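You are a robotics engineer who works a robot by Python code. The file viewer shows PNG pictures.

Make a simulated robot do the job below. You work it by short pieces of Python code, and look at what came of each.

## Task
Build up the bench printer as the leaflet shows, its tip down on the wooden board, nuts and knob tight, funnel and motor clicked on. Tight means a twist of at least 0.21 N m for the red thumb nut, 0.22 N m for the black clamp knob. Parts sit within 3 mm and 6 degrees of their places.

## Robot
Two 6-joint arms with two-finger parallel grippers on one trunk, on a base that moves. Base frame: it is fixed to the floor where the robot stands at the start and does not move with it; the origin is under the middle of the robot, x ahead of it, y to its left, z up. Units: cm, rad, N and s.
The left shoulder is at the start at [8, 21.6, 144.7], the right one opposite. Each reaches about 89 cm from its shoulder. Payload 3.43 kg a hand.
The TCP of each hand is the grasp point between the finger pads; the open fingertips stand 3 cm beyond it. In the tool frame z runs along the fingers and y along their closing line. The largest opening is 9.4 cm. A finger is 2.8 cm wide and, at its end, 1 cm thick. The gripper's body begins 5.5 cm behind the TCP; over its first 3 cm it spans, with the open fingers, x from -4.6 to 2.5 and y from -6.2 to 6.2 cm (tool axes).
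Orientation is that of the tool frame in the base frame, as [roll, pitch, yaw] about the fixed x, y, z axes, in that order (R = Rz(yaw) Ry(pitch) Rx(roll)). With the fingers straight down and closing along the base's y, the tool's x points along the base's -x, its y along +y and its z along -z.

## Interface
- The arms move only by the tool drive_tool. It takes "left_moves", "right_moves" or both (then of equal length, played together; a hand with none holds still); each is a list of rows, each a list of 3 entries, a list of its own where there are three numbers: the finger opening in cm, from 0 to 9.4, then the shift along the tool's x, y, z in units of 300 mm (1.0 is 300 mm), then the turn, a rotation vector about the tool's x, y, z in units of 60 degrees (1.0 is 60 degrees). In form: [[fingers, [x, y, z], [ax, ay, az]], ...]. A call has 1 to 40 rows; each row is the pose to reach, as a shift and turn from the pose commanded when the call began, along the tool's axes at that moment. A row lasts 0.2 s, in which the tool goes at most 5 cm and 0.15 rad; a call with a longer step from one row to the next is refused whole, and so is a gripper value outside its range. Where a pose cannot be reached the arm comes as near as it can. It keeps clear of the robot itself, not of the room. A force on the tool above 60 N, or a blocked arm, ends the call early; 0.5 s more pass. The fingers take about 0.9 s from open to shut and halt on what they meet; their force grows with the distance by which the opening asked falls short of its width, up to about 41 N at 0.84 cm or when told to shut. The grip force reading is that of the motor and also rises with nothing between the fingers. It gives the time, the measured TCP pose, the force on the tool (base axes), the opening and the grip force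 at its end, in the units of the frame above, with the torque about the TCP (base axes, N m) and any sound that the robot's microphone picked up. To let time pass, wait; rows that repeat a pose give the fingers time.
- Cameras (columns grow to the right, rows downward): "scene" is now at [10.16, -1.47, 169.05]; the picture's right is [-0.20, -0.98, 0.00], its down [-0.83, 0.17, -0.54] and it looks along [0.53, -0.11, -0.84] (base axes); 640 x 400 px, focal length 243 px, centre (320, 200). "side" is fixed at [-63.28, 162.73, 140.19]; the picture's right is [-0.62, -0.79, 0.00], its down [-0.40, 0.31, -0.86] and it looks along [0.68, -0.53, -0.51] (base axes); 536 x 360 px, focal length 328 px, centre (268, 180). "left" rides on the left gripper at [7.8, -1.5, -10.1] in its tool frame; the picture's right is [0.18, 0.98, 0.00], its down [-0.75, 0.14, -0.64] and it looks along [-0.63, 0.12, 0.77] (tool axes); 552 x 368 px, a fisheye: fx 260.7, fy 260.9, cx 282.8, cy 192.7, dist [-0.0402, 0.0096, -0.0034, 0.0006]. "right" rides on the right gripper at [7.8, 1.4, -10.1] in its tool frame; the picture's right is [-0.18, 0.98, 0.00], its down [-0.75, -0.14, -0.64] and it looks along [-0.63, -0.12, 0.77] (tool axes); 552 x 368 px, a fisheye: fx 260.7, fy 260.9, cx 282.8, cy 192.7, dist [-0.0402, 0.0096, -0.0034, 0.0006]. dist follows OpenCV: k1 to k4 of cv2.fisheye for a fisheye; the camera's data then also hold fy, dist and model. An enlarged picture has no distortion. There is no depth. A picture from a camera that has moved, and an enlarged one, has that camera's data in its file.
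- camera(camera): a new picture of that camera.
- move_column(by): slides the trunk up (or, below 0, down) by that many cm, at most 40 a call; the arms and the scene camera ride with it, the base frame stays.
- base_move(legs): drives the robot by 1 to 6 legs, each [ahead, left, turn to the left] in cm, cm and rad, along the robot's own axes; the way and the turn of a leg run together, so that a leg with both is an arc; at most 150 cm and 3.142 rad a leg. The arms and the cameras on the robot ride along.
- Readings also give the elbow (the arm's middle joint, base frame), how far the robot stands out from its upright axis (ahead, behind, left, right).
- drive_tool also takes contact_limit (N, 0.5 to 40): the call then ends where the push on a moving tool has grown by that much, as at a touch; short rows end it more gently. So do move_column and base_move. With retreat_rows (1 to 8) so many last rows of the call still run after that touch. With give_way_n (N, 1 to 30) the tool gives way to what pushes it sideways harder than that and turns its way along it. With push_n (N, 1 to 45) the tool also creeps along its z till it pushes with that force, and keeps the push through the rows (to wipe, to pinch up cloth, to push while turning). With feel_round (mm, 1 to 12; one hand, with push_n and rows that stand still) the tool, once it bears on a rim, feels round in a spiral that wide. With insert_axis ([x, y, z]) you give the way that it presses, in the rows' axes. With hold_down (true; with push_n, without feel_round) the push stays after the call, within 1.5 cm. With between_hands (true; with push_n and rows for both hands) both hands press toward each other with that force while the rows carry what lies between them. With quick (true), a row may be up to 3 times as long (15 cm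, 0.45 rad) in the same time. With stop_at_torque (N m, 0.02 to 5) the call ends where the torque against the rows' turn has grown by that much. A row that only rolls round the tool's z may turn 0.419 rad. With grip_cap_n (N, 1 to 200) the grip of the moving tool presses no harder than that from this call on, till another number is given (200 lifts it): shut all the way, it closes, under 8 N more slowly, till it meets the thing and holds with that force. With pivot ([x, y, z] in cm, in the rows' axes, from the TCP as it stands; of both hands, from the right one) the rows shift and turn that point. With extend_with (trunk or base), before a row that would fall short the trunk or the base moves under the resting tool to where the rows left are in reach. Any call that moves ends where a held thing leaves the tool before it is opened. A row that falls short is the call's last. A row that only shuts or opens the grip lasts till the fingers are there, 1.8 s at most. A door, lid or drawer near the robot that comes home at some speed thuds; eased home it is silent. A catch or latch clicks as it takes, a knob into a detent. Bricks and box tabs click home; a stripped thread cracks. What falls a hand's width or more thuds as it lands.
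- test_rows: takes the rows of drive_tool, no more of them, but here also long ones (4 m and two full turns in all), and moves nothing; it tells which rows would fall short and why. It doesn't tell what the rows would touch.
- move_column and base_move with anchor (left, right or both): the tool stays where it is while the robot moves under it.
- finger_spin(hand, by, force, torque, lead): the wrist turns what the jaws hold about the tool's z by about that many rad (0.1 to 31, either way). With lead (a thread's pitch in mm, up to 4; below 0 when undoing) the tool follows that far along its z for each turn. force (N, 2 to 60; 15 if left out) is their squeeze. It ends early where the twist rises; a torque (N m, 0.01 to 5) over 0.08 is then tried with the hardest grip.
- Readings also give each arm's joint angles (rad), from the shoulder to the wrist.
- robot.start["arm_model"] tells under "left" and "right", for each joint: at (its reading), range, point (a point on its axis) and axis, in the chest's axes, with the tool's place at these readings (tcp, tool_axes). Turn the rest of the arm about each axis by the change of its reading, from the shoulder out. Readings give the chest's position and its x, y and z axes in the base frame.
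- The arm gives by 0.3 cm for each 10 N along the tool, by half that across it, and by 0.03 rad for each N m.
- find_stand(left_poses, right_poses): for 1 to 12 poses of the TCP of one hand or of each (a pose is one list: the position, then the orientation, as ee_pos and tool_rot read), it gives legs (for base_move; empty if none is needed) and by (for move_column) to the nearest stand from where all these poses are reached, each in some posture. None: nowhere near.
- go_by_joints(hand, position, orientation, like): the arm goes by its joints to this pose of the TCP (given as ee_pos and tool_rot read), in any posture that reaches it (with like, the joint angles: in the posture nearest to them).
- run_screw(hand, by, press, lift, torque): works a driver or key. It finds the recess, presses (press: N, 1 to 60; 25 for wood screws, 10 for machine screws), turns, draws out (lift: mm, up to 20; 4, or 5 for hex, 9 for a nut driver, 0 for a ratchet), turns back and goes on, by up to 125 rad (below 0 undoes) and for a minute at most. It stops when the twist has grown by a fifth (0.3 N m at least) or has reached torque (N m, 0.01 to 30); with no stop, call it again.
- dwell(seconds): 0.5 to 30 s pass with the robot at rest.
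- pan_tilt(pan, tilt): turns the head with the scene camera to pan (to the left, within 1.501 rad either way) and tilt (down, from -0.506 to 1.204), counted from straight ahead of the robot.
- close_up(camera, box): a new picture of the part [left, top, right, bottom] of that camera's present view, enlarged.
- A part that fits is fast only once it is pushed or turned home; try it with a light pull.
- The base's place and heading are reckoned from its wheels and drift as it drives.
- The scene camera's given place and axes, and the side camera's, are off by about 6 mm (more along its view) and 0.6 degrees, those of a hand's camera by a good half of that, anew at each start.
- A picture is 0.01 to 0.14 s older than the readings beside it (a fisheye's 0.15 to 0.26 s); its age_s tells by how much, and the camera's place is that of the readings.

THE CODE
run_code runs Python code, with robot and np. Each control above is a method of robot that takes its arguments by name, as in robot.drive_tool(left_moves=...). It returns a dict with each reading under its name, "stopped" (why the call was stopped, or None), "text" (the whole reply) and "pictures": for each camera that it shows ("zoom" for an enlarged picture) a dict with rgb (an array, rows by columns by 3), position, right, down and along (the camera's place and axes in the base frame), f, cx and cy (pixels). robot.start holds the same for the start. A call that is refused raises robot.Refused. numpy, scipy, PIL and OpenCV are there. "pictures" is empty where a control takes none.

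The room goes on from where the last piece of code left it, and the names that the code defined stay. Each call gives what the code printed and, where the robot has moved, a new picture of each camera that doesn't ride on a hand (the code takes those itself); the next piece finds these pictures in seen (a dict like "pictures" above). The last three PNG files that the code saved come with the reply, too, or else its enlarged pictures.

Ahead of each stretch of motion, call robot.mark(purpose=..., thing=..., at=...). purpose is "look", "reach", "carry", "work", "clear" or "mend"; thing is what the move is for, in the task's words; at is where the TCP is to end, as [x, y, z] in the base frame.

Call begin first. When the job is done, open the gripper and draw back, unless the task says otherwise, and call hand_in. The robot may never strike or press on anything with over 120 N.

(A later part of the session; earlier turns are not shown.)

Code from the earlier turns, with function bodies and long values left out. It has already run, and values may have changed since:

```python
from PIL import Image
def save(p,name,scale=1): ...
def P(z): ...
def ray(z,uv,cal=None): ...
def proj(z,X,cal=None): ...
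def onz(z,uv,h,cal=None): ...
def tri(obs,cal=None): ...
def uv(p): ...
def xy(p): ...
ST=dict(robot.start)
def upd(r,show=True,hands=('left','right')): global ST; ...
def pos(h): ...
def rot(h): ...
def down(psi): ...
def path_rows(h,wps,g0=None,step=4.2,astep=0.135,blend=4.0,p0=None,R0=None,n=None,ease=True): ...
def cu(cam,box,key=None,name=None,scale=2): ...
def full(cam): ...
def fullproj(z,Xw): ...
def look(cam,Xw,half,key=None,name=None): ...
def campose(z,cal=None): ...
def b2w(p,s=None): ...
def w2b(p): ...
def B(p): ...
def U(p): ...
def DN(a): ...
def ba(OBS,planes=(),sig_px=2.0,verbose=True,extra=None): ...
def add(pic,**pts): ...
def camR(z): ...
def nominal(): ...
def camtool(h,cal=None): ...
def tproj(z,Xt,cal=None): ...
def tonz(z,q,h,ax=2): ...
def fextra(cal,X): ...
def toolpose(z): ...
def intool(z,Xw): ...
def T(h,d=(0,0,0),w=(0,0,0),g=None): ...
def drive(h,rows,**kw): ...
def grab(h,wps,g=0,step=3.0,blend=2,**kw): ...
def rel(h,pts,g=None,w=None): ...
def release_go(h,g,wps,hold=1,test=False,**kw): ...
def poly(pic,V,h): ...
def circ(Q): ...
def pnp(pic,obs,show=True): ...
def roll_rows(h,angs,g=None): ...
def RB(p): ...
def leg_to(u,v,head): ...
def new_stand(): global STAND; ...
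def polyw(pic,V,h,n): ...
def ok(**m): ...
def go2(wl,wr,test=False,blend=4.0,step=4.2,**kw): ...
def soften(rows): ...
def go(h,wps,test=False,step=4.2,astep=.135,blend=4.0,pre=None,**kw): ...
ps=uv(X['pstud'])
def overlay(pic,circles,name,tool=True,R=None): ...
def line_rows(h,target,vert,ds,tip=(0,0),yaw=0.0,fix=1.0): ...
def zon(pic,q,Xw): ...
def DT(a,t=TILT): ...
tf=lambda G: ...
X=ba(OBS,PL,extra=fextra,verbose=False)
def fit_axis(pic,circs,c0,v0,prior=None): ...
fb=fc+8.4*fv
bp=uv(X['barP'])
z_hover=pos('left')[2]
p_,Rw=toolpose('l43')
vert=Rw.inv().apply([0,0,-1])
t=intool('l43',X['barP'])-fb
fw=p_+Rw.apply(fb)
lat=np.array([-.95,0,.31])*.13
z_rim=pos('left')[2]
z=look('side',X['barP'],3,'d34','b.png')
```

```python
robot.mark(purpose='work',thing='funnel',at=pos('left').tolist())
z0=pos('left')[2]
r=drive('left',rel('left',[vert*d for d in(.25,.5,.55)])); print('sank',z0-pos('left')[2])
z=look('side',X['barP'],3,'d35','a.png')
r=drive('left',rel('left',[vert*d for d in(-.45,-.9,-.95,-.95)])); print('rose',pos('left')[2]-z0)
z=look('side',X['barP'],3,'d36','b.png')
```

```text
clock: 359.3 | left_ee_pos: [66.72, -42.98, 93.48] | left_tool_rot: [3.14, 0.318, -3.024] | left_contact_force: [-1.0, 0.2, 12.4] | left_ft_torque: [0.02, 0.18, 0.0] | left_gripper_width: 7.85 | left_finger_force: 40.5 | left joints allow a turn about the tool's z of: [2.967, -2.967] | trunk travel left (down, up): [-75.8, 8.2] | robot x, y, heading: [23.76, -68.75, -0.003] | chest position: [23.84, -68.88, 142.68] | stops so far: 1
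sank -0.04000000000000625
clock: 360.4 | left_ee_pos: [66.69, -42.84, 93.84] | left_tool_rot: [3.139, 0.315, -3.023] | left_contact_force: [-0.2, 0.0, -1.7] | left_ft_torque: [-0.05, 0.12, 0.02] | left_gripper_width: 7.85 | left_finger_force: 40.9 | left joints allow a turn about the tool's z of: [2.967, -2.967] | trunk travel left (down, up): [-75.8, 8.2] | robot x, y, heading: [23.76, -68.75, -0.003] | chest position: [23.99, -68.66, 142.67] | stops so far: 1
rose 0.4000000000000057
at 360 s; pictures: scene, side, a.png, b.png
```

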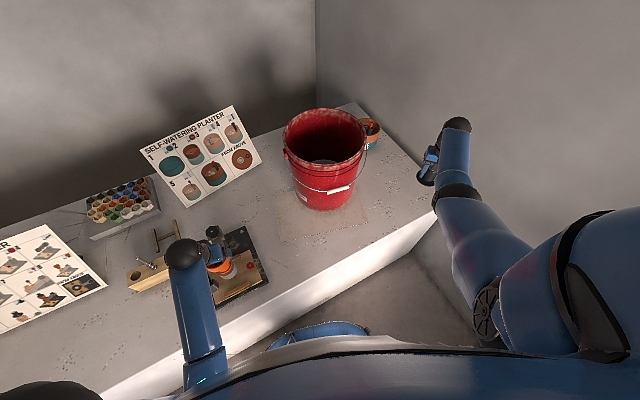

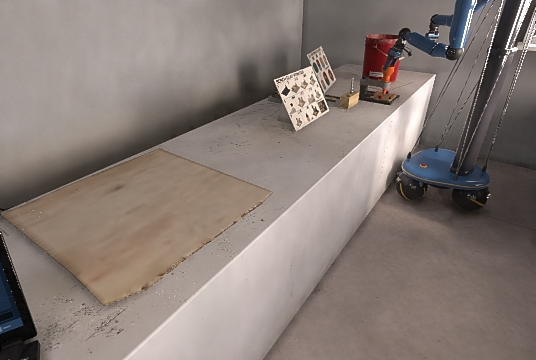

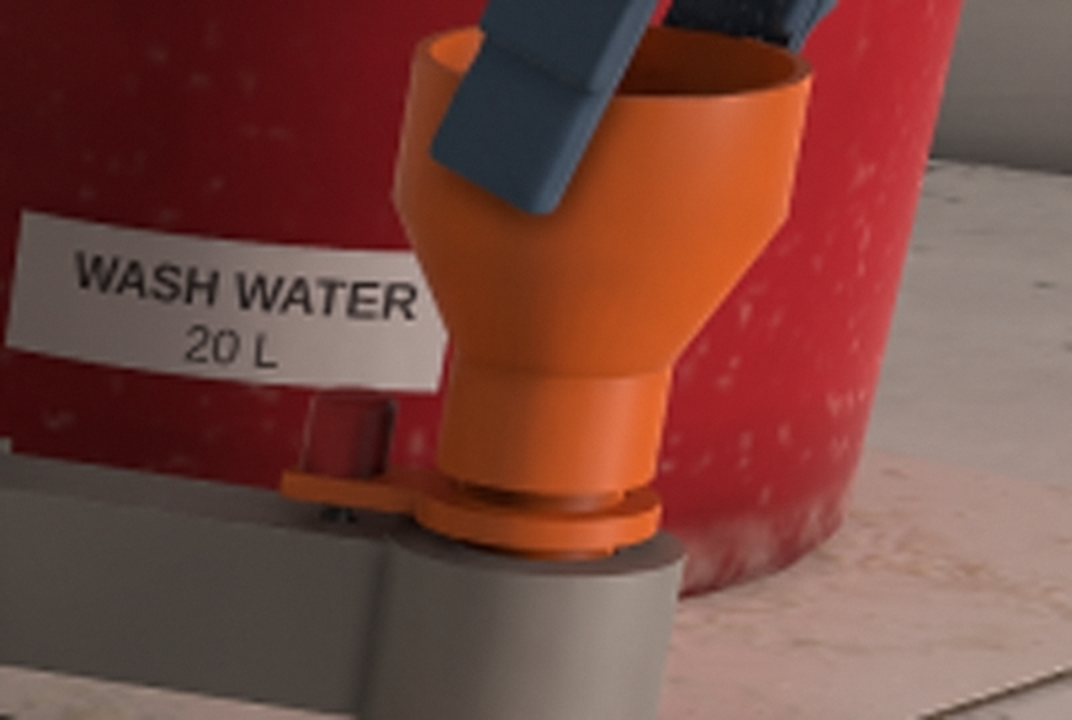

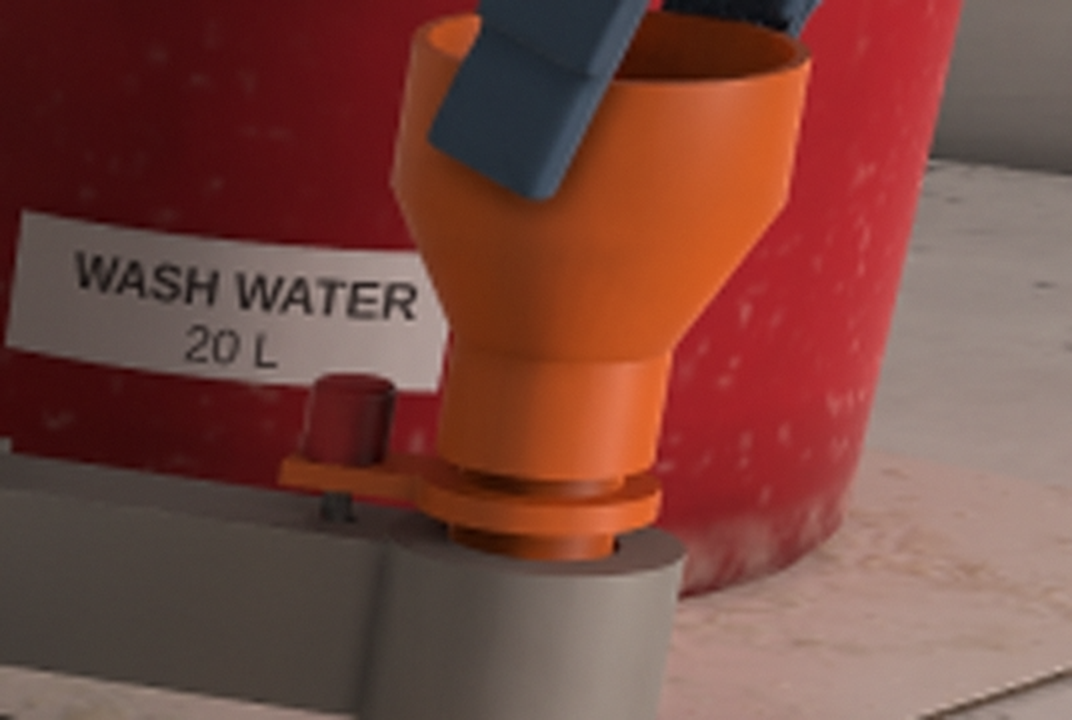

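```python
au=uv(X['auger']); T2=np.radians(22); Ra=DT(19.5,T2); Ga=np.r_[au[:2],au[2]-1.1]
ta=lambda G,R: B(G)-R.apply([0,0,2.1])
e=vert*.47
rows=rel('left',[vert*.3,e,e],g=0)+rel('left',[e],g=9.4)
p0=pos('left')+rot('left').apply(e)
rr=soften(path_rows('left',[(p0+[0,0,5.5],None,None),(ta(Ga+[0,0,7.5],Ra),Ra,3.4),(ta(Ga+[0,0,3.8],Ra),None,None)],g0=9.4,p0=p0,blend=2))
rows+=[[g,(np.array(s)+e/30).tolist(),w] for g,s,w in rr]
print([(round(g,1),round((rot('left').apply(np.array(s)*30))[2],1)) for g,s,w in rows])
ok(left_moves=rows)
robot.mark(purpose='reach',thing='auger',at=ta(Ga,Ra).tolist())
drive('left',rows)
z=cu('left',[190,20,380,220],'l46','a.png')
z=look('side',xy([58,-50,84]),14,'d37','b.png')
z=look('scene',xy([53,-61,85]),10,'s25','c.png')
```

```text
[(0, np.float64(-0.3)), (0, np.float64(-0.5)), (0, np.float64(-0.5)), (9.4, np.float64(-0.5)), (9.4, np.float64(1.5)), (9.1, np.float64(4.8)), (8.3, np.float64(4.5)), (7.4, np.float64(4.2)), (6.6, np.float64(3.8)), (5.7, np.float64(3.4)), (4.9, np.float64(3.0)), (4.0, np.float64(2.7)), (3.4, np.float64(0.7)), (3.4, np.float64(-1.1)), (3.4, np.float64(-1.3))]
clock: 364.0 | left_ee_pos: [74.24, -15.99, 92.51] | left_tool_rot: [-3.135, 0.384, -2.504] | left_contact_force: [0.2, 0.3, -0.7] | left_ft_torque: [-0.03, 0.02, 0.01] | left_gripper_width: 3.42 | left_finger_force: 0.1 | left joints allow a turn about the tool's z of: [2.967, -2.967] | trunk travel left (down, up): [-75.8, 8.2] | robot x, y, heading: [23.76, -68.75, -0.003] | chest position: [23.99, -68.7, 142.68] | stops so far: 1
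at 364 s; pictures: scene, side, a.png, b.png, c.png
```

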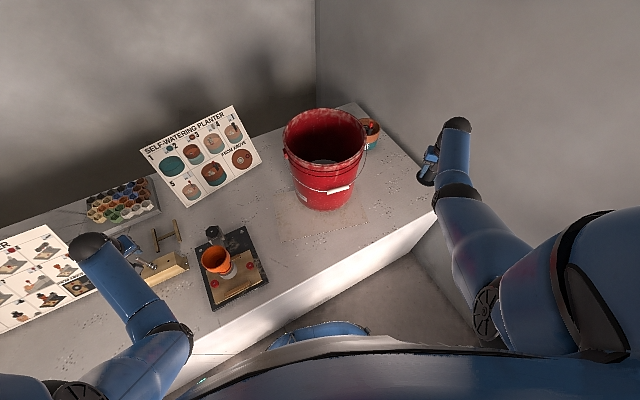

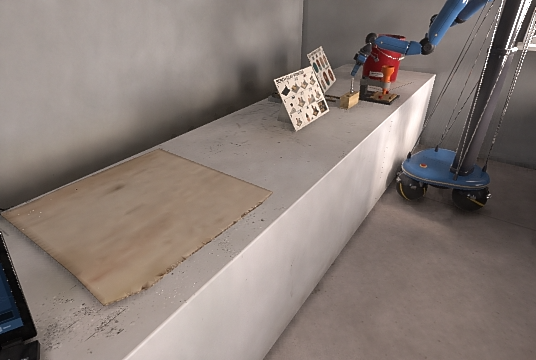

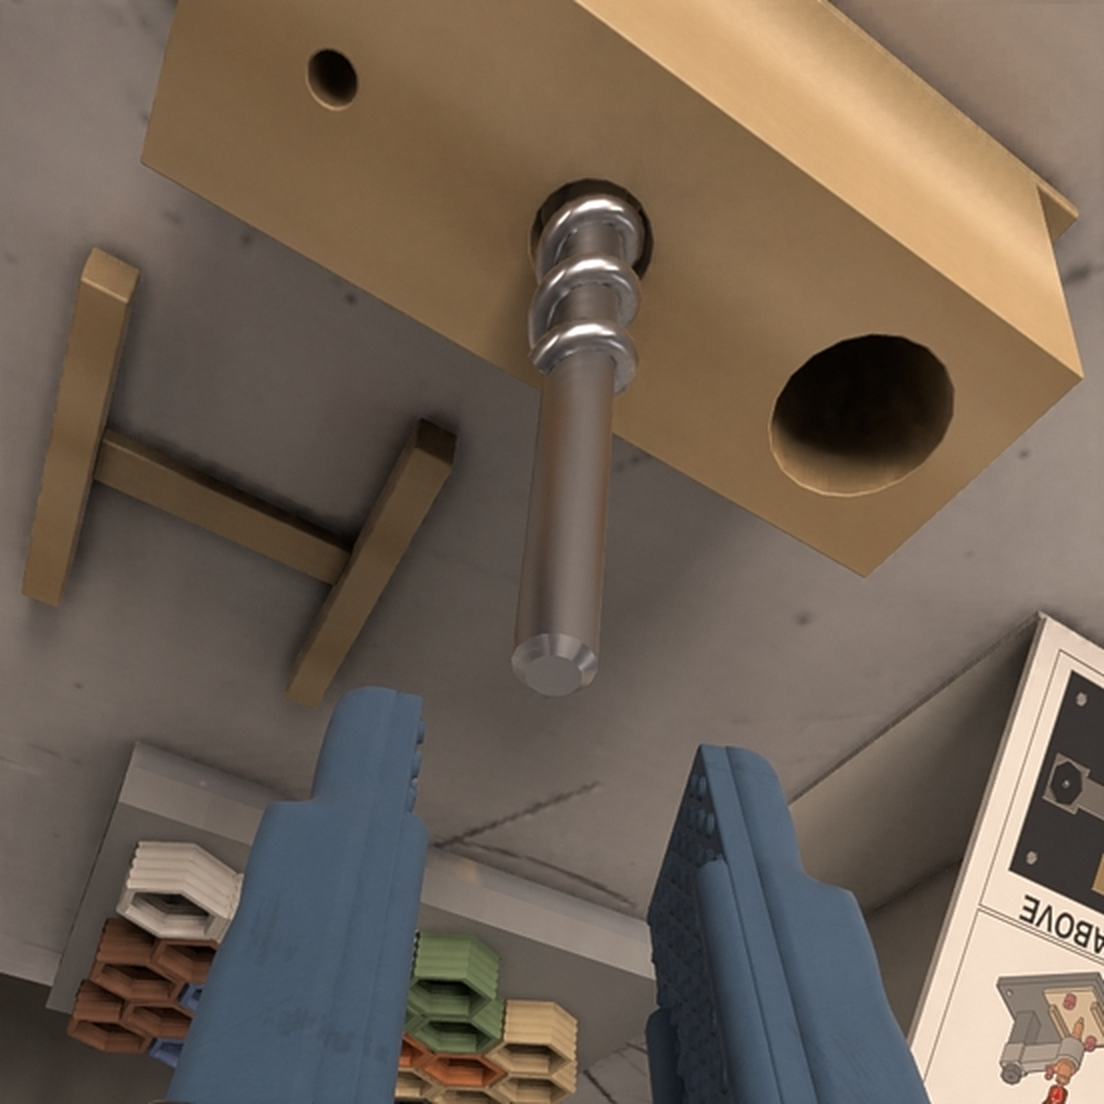

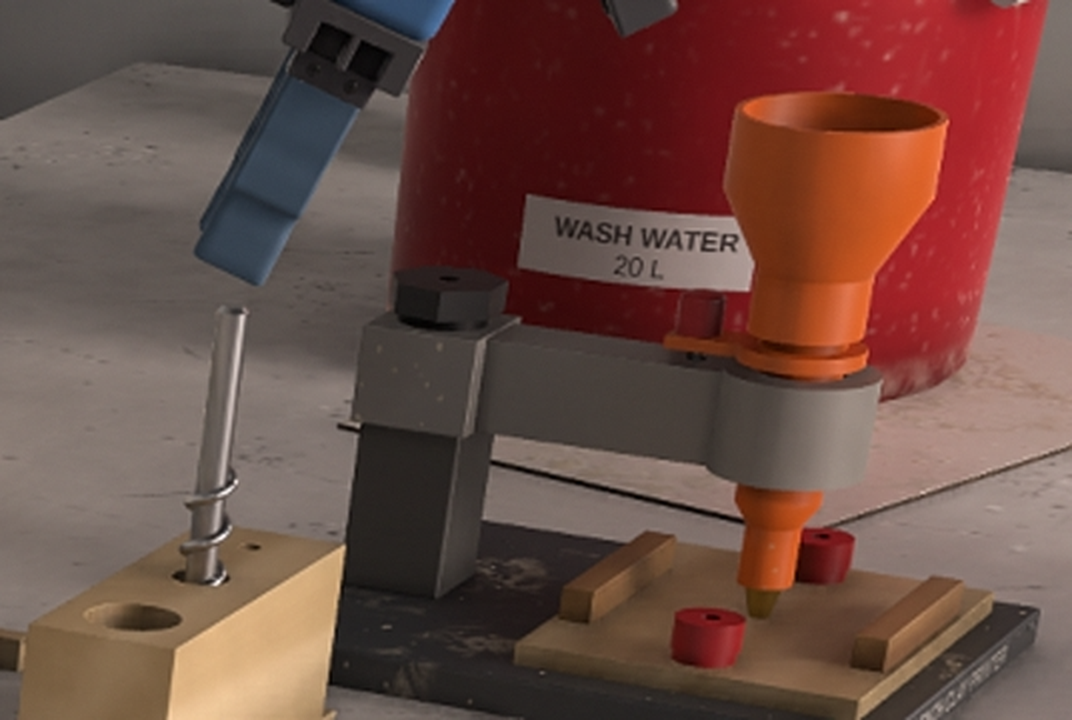

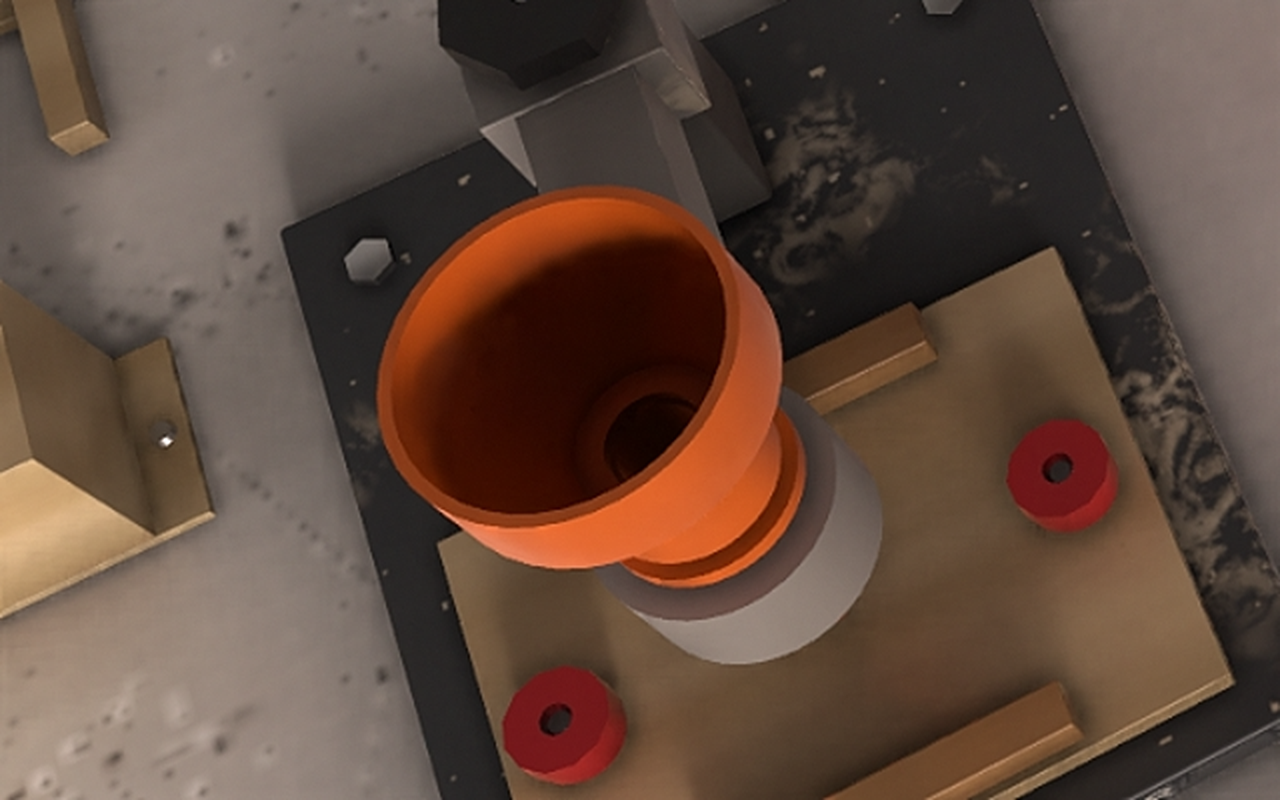

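```python
X['rkBL'],e1=tri({'sB':(409,545),'dA':(312,315),'l28':(567,64),'l2b':(775,63)}); X['rkFL'],e2=tri({'sB':(471,646),'dA':(414,333),'l28':(253,292)}); X['rkBR'],e3=tri({'sB':(749,395),'l2b':(739,883),'lf94':(955,459)}); print(e1,e2,e3)
pnp('l46',dict(auger=(554,675),rkBL=(866,577),rkFL=(1084,376),rkBR=(140,162)))
s=intool('l46',X['auger']); va=toolpose('l46')[1].inv().apply([0,0,-1]); print(s,va)
pnp('s25',dict(boltL=(368,260),studL=(558,720),studR=(1059,470),k11=(463,179),k5=(818,72),k12=(445,605),k3=(1165,740),bBL=(282,230)))
RIMS=[(378,400),(410,300),(490,218),(600,186),(690,214),(738,300),(712,400),(620,497),(510,528),(420,490)]
for h in(92.3,92.45,92.6): print(circ([uv(onz('s25',q,h)) for q in RIMS]))
d=s-(np.array([0,0,2.1])-1.15*va); print(d)
assert np.linalg.norm(d-va*(d@va))<.7
robot.mark(purpose='reach',thing='auger',at=T('left',d)[0].tolist())
drive('left',rel('left',[d-va*k for k in(2.8,1.2,0)])+rel('left',[d],g=0))
z=cu('left',[190,20,380,220],'l47','a.png')
assert .8<ST['left_gripper_width']<1.4
robot.mark(purpose='carry',thing='auger',at=ta(np.r_[bp[:2],92.5],DT(-10,T2)).tolist())
go('left',[(pos('left')+[0,0,15.5],None,None)],step=3.0)
z=cu('left',[190,20,380,220],'l48','b.png')
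z=look('side',xy([62,-45,94]),14,'d38','c.png')
```

```text
[0.07, 0.07, 0.12, 0.08] [0.07, 0.05, 0.09] [0.03, 0.03, 0.03]
view [-0.04   0.255  0.089] [ 0.102  0.057 -0.199] res [ 0.6  0.2 -0.7 -0.5 -0.6  4.   0.7 -3.2]
[ 1.25  -0.069  4.536] [0.376 0.003 0.927]
view [-0.078 -0.029  0.04 ] [0.012 0.001 0.009] res [-0.6 -1.8  1.2  1.2  1.1  0.7  1.2  0.3 -0.9 -0.7 -0.5 -0.3 -0.7 -0.1 -0.7  0.7]
(array([ 51.538, -61.141,  92.3  ]), np.float64(7.912))
(array([ 51.459, -61.174,  92.45 ]), np.float64(7.896))
(array([ 51.38 , -61.208,  92.6  ]), np.float64(7.88))
[ 1.682 -0.065  3.502]
clock: 365.7 | left_ee_pos: [74.03, -16.24, 88.49] | left_tool_rot: [-3.14, 0.384, -2.498] | left_contact_force: [0.1, 0.5, 0.3] | left_ft_torque: [0.06, 0.04, -0.03] | left_gripper_width: 1.1 | left_finger_force: 41.4 | left joints allow a turn about the tool's z of: [2.967, -2.967] | trunk travel left (down, up): [-75.8, 8.2] | robot x, y, heading: [23.76, -68.75, -0.003] | chest position: [24.0, -68.65, 142.68] | stops so far: 1
clock: 368.5 | left_ee_pos: [73.87, -16.12, 103.86] | left_tool_rot: [-3.14, 0.384, -2.498] | left_contact_force: [0.0, 0.9, -2.2] | left_ft_torque: [0.02, 0.02, -0.03] | left_gripper_width: 1.1 | left_finger_force: 41.0 | left joints allow a turn about the tool's z of: [2.967, -2.967] | trunk travel left (down, up): [-75.8, 8.2] | robot x, y, heading: [23.76, -68.75, -0.003] | chest position: [24.02, -68.64, 142.68] | stops so far: 1
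at 369 s; pictures: scene, side, a.png, b.png, c.png
```

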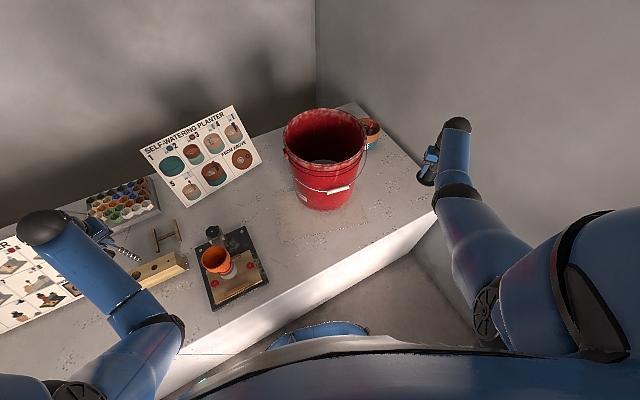

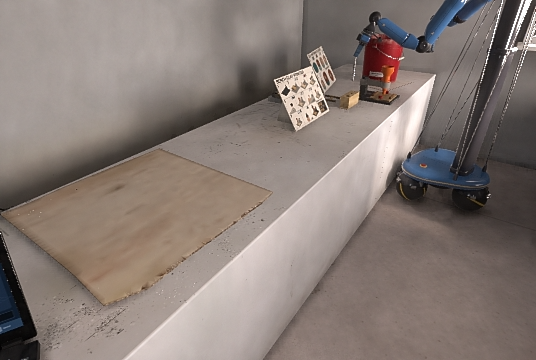

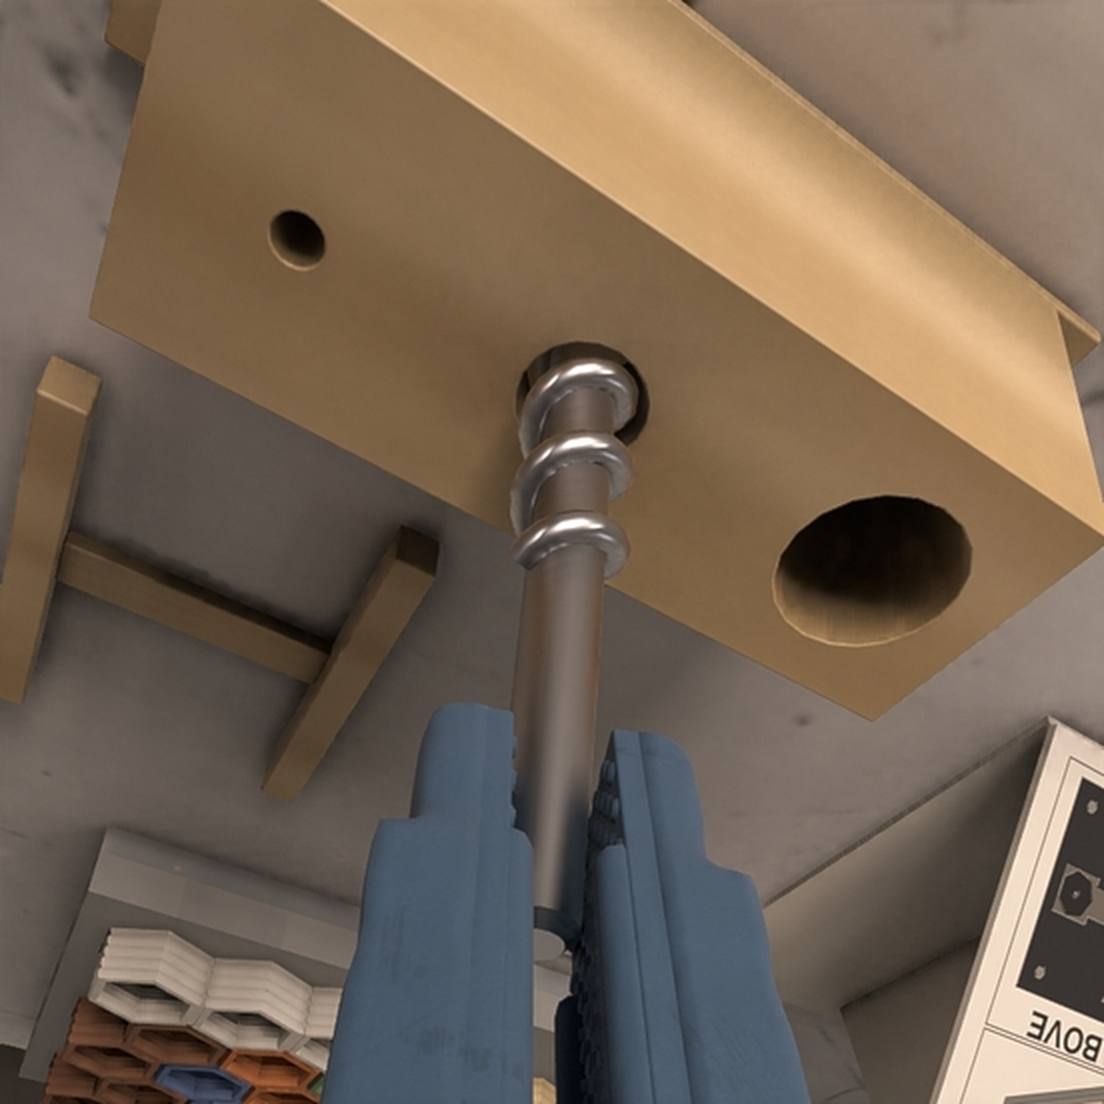

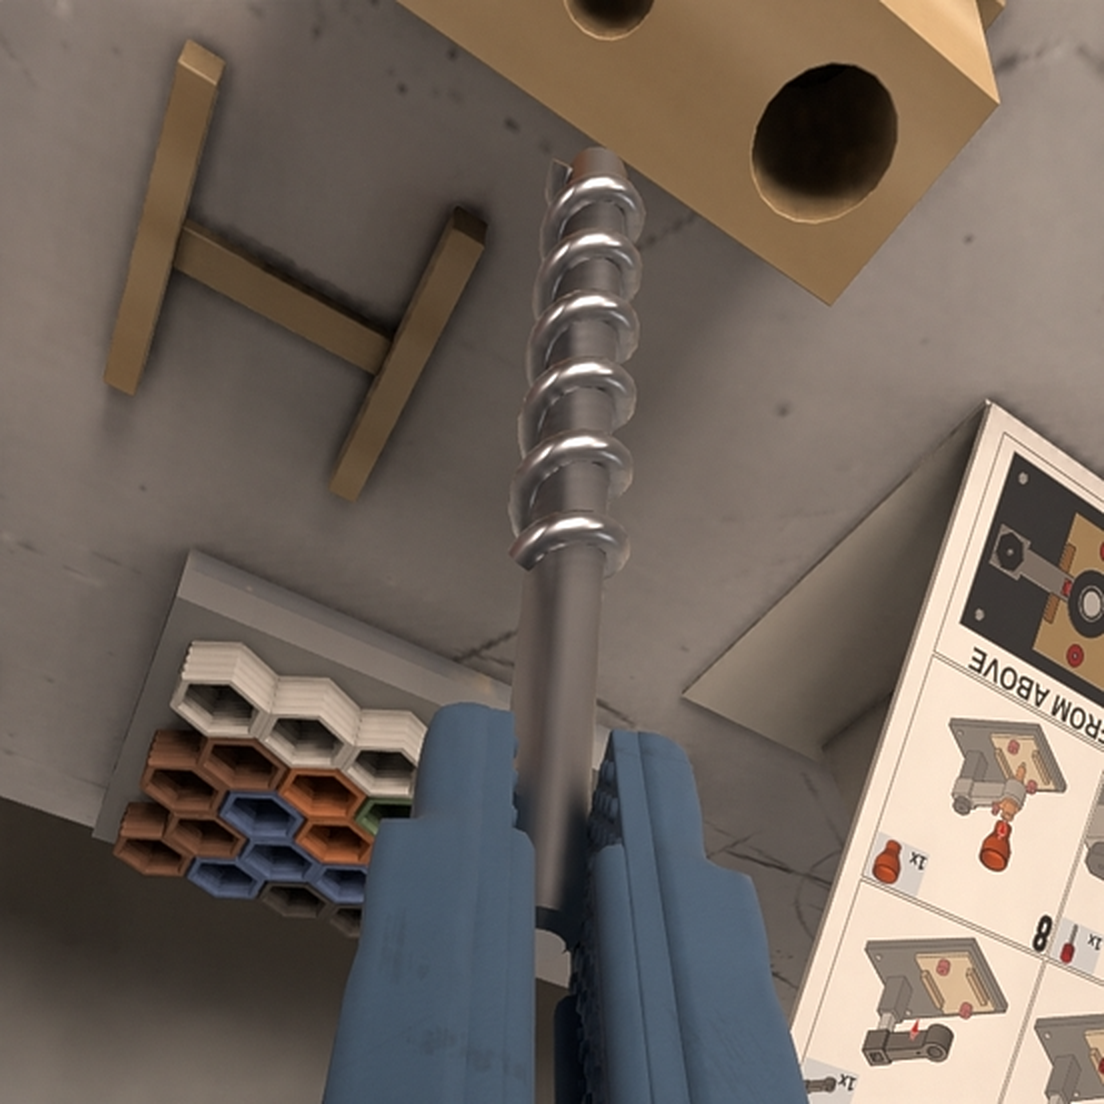

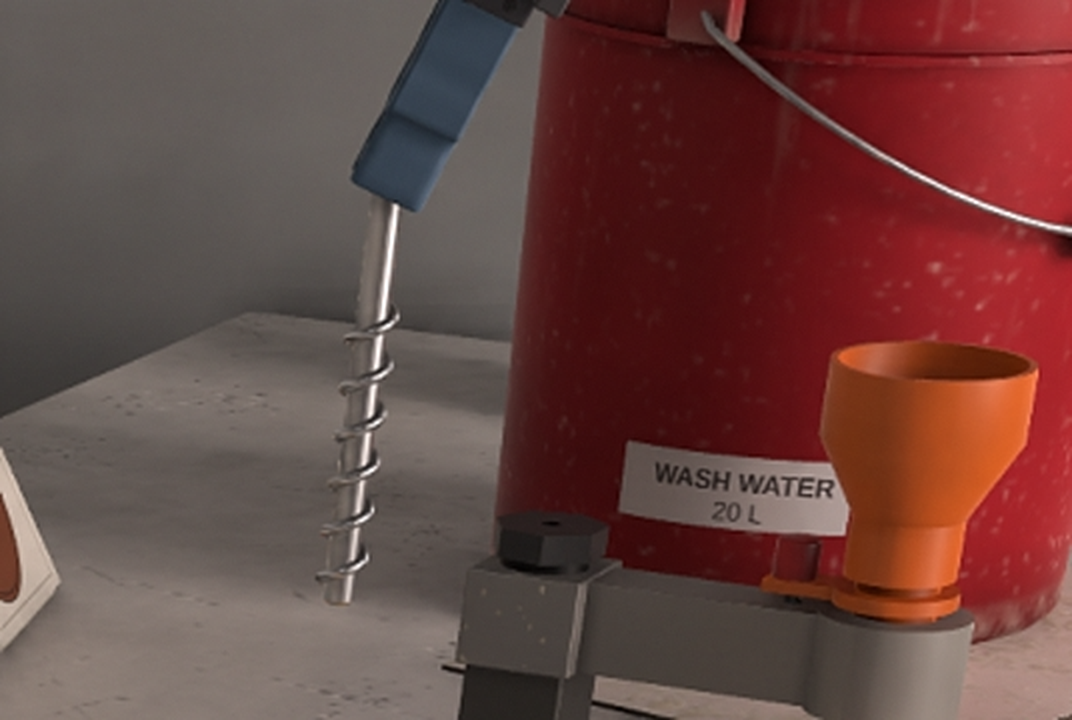

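```python
import inspect
print(pos('left'),pos('right'),T2)
print({k:np.round(uv(v),2) for k,v in X.items()})
```

```text
[ 73.87 -16.12 103.86] [  82.95 -123.02   95.4 ] 0.3839724354387525
{'studL': array([ 51.24, -54.14,  73.85]), 'studR': array([ 51.12, -68.17,  73.85]), 'pstud': array([ 66.18, -61.27,  83.96]), 'bFL': array([ 42.86, -50.14,  71.6 ]), 'bFR': array([ 42.68, -71.96,  71.61]), 'bBR': array([ 69.91, -72.25,  71.61]), 'nut1': array([51.06, -7.83, 71.73]), 'pinhole': array([ 64.6 , -15.59,  74.02]), 'ring': array([ 64.08, -19.85,  74.03]), 'mat': array([ 55.73, -82.63,  70.13]), 'barrel': array([ 66.41, -30.78,  83.91]), 'auger': array([ 66.34, -37.31,  87.88]), 'pin': array([ 66.31, -42.31,  78.97]), 'bholeL': array([ 82.48, -34.07,  72.28]), 'bholeR': array([ 82.57, -48.08,  72.28]), 'nut2': array([  58.15, -137.44,   71.74]), 'motor': array([  42.85, -142.42,   76.79]), 'corner': array([  35.84, -162.45,   69.9 ]), 'boltR': array([ 67.59, -70.01,  72.06]), 'boltL': array([ 67.73, -52.51,  72.06]), 'k1': array([ 46.11, -57.66,  71.62]), 'k2': array([ 53.24, -59.37,  71.61]), 'k3': array([ 43.65, -67.8 ,  71.61]), 'k4': array([ 48.01, -54.07,  71.61]), 'k5': array([ 67.27, -65.82,  71.61]), 'k6': array([ 64.44, -54.43,  71.61]), 'k7': array([ 56.92, -65.03,  71.61]), 'k8': array([ 60.29, -61.16,  71.61]), 'aC1': array([64.  , -2.24, 74.03]), 'aC2': array([68.15, -7.78, 74.03]), 'knob': array([  71.19, -155.23,   71.67]), 'wNL': array([ 75.5 , -32.13,  72.28]), 'wFL': array([ 89.43, -32.09,  72.28]), 'wFR': array([ 89.5 , -49.99,  72.28]), 'wNR': array([ 75.58, -50.07,  72.27]), 'ear': array([ 70.73, -30.85,  81.34]), 'bBL': array([ 70.08, -50.4 ,  71.62]), 'k9': array([ 45.04, -51.47,  71.62]), 'k10': array([ 47.35, -50.88,  71.62]), 'k11': array([ 69.04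, -55.55,  71.63]), 'k12': array([ 56.84, -51.68,  71.62]), 'hL6': array([ 51.01, -54.04,  75.26]), 'hFL6': array([ 58.03, -52.16,  75.23]), 'hNL6': array([ 44.07, -52.  ,  75.17]), 'hR6': array([ 50.93, -68.11,  75.3 ]), 'hNR6': array([ 43.89, -70.03,  75.2 ]), 'ringP': array([ 51.17, -61.18,  82.5 ]), 'pinP': array([ 55.49, -61.21,  82.4 ]), 'earP': array([ 55.58, -61.19,  83.47]), 'barP': array([ 51.27, -61.14,  86.06]), 'rkBL': array([ 69.44, -27.86,  77.5 ]), 'rkFL': array([ 63.56, -27.76,  77.51]), 'rkBR': array([ 69.24, -44.77,  77.45])}
at 369 s; pictures: none, as the robot has not moved
```

```python
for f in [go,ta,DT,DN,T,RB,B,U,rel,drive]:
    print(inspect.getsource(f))
print(ST['text'])
print(G,va)
pl=robot.camera(camera='left')['pictures']['left']; save(pl,'a.png',2)
ps=robot.camera(camera='scene')['pictures']['scene']; save(ps,'b.png',2)
pd=robot.camera(camera='side')['pictures']['side']; save(pd,'c.png',2)
```

```text
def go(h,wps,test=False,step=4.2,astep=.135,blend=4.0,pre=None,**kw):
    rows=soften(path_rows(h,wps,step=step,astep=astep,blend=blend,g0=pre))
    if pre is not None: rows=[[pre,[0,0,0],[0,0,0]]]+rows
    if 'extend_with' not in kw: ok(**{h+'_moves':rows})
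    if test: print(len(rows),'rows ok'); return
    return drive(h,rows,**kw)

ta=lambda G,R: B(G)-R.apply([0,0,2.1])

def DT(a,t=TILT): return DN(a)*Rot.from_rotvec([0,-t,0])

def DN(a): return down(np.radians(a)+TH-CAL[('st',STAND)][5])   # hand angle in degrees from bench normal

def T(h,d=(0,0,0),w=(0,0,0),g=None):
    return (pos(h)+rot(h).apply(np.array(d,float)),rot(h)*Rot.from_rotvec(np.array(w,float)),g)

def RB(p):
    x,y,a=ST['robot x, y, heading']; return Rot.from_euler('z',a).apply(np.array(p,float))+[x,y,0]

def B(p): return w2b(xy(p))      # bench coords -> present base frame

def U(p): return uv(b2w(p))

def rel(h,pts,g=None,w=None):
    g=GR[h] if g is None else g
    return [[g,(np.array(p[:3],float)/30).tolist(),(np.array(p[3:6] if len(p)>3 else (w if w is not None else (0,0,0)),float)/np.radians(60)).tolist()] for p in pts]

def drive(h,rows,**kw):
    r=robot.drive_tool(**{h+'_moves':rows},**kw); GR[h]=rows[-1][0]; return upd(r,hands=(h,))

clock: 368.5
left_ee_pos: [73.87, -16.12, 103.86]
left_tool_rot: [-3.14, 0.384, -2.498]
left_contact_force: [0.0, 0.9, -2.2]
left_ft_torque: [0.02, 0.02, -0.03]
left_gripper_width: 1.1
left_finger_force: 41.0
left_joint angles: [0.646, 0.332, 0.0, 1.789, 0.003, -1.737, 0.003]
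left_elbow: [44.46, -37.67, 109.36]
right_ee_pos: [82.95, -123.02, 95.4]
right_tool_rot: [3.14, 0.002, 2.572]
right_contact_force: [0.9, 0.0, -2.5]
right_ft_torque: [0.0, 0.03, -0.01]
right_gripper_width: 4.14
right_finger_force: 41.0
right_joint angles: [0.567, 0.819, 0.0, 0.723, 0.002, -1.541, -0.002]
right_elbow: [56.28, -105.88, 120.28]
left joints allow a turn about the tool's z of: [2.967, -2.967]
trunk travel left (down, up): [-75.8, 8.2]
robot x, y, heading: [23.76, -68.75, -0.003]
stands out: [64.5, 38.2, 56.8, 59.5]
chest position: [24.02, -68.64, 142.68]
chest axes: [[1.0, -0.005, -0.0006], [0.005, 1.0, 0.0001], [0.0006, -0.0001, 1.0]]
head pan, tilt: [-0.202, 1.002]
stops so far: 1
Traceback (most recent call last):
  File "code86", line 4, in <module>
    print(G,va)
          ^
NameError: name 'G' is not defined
at 369 s; pictures: none, as the robot has not moved
```

```python
pl=robot.camera(camera='left')['pictures']['left']; save(pl,'a.png',2)
ps=robot.camera(camera='scene')['pictures']['scene']; save(ps,'b.png',2)
pd=robot.camera(camera='side')['pictures']['side']; save(pd,'c.png',2)
print(va)
```

```text
[0.376 0.003 0.927]
at 369 s; pictures: a.png, b.png, c.png
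```

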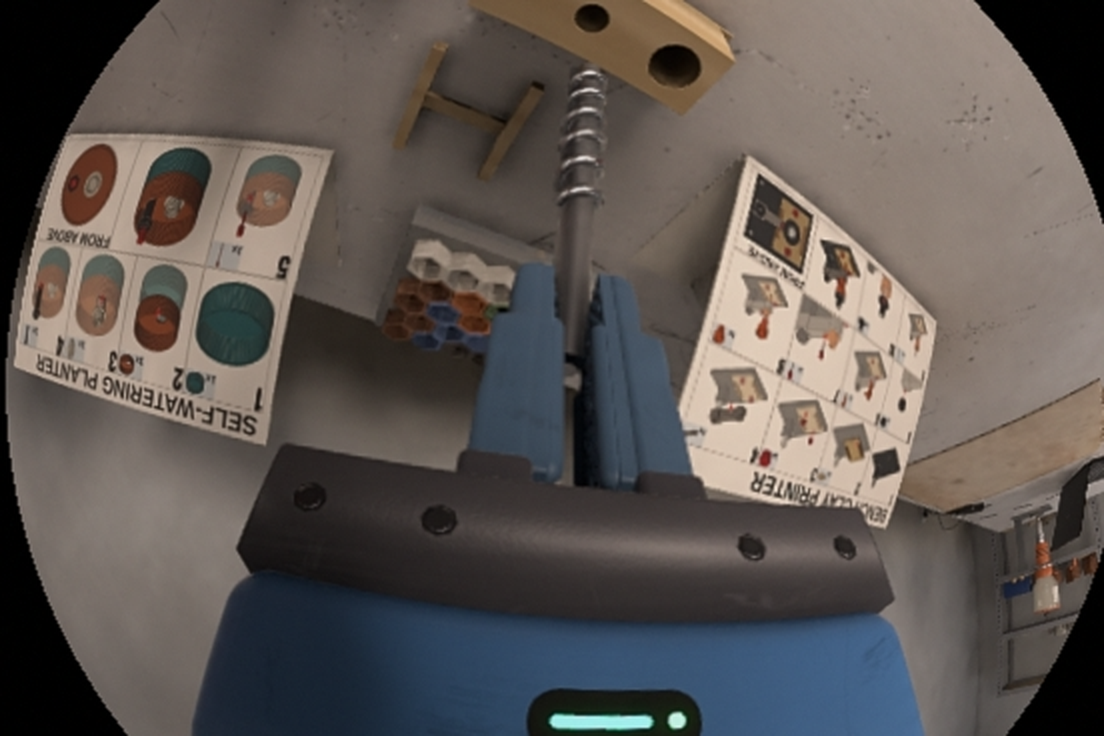

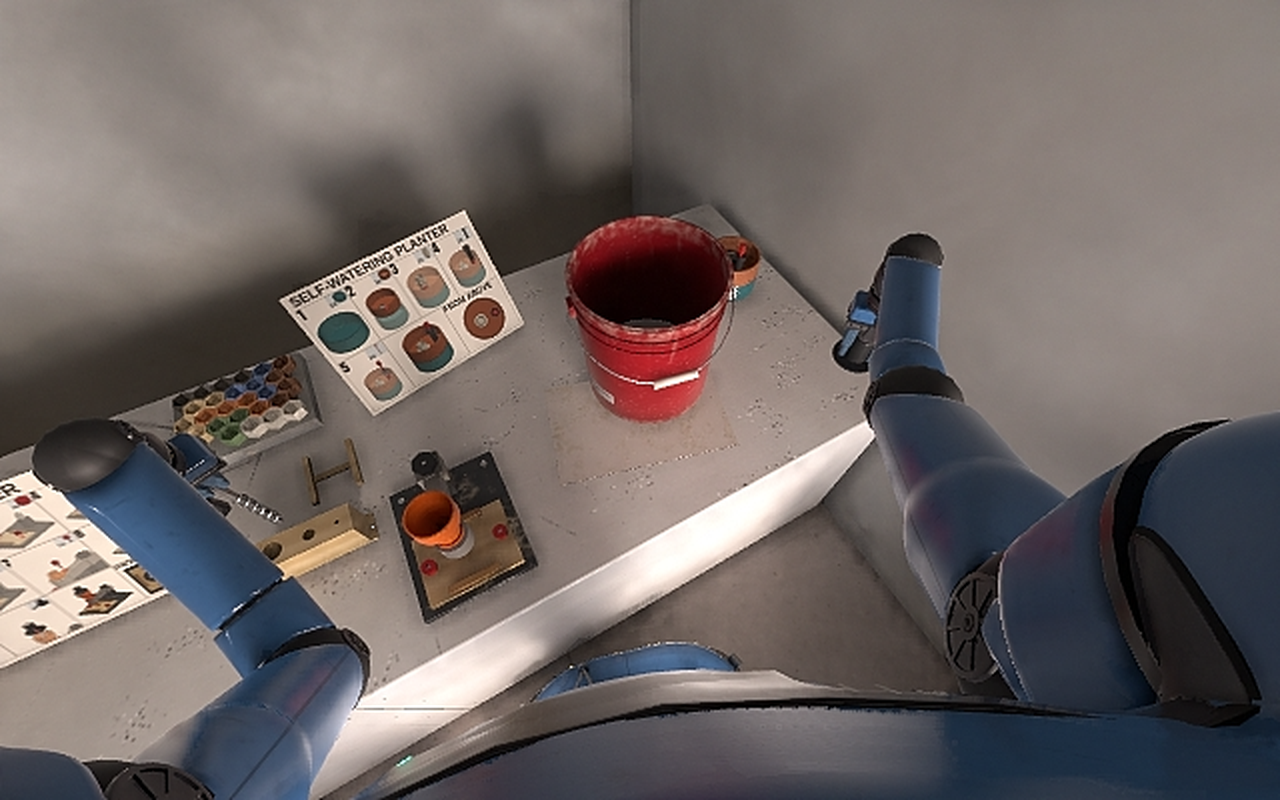

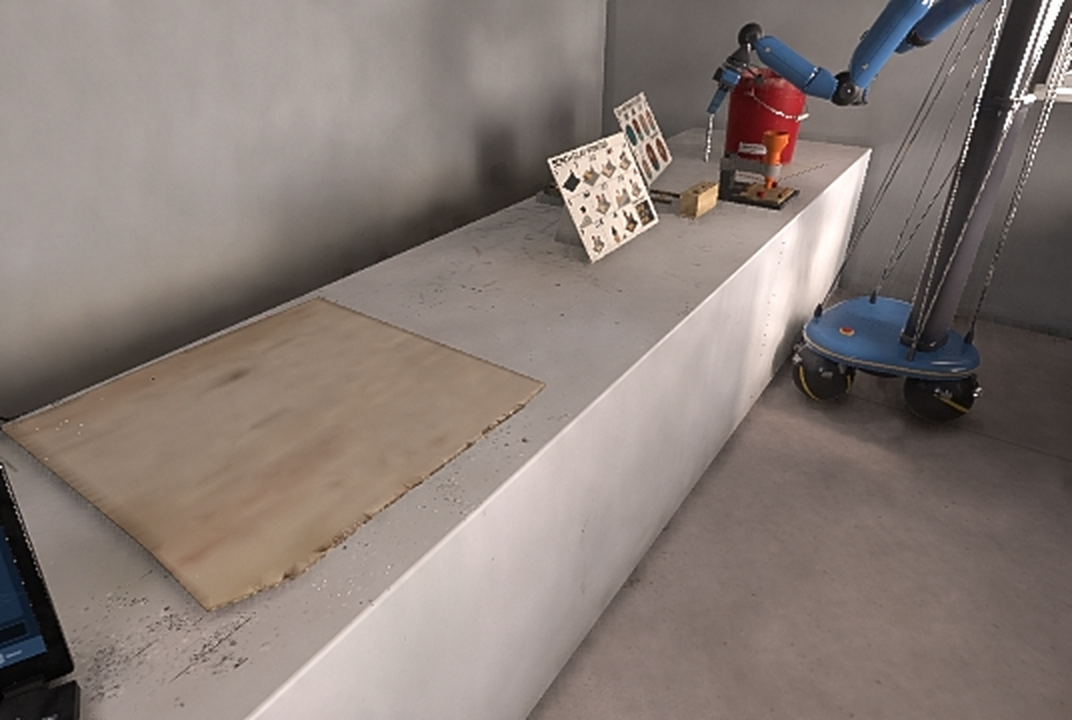

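```python
Gw=b2w(pos('left')+rot('left').apply([0,0,2.1])); print(uv(Gw))
z=look('side',Gw-[0,0,7],14,'d39','a.png')
z=cu('left',[260,20,330,100],'l49','b.png')
z=cu('left',[330,70,480,270],'l50')
im=Image.fromarray(np.asarray(z['rgb']).astype(np.uint8)).rotate(200,expand=True,resample=Image.BICUBIC); im=im.resize((im.width*2,im.height*2),Image.LANCZOS); im.save('c.png')
print(proj('d39',Gw),proj('d39',Gw-[0,0,16]))
```

```text
[ 66.129 -37.39  101.908]
[569.96  184.544] [517.641 604.458]
at 369 s; pictures: a.png, b.png, c.png
```

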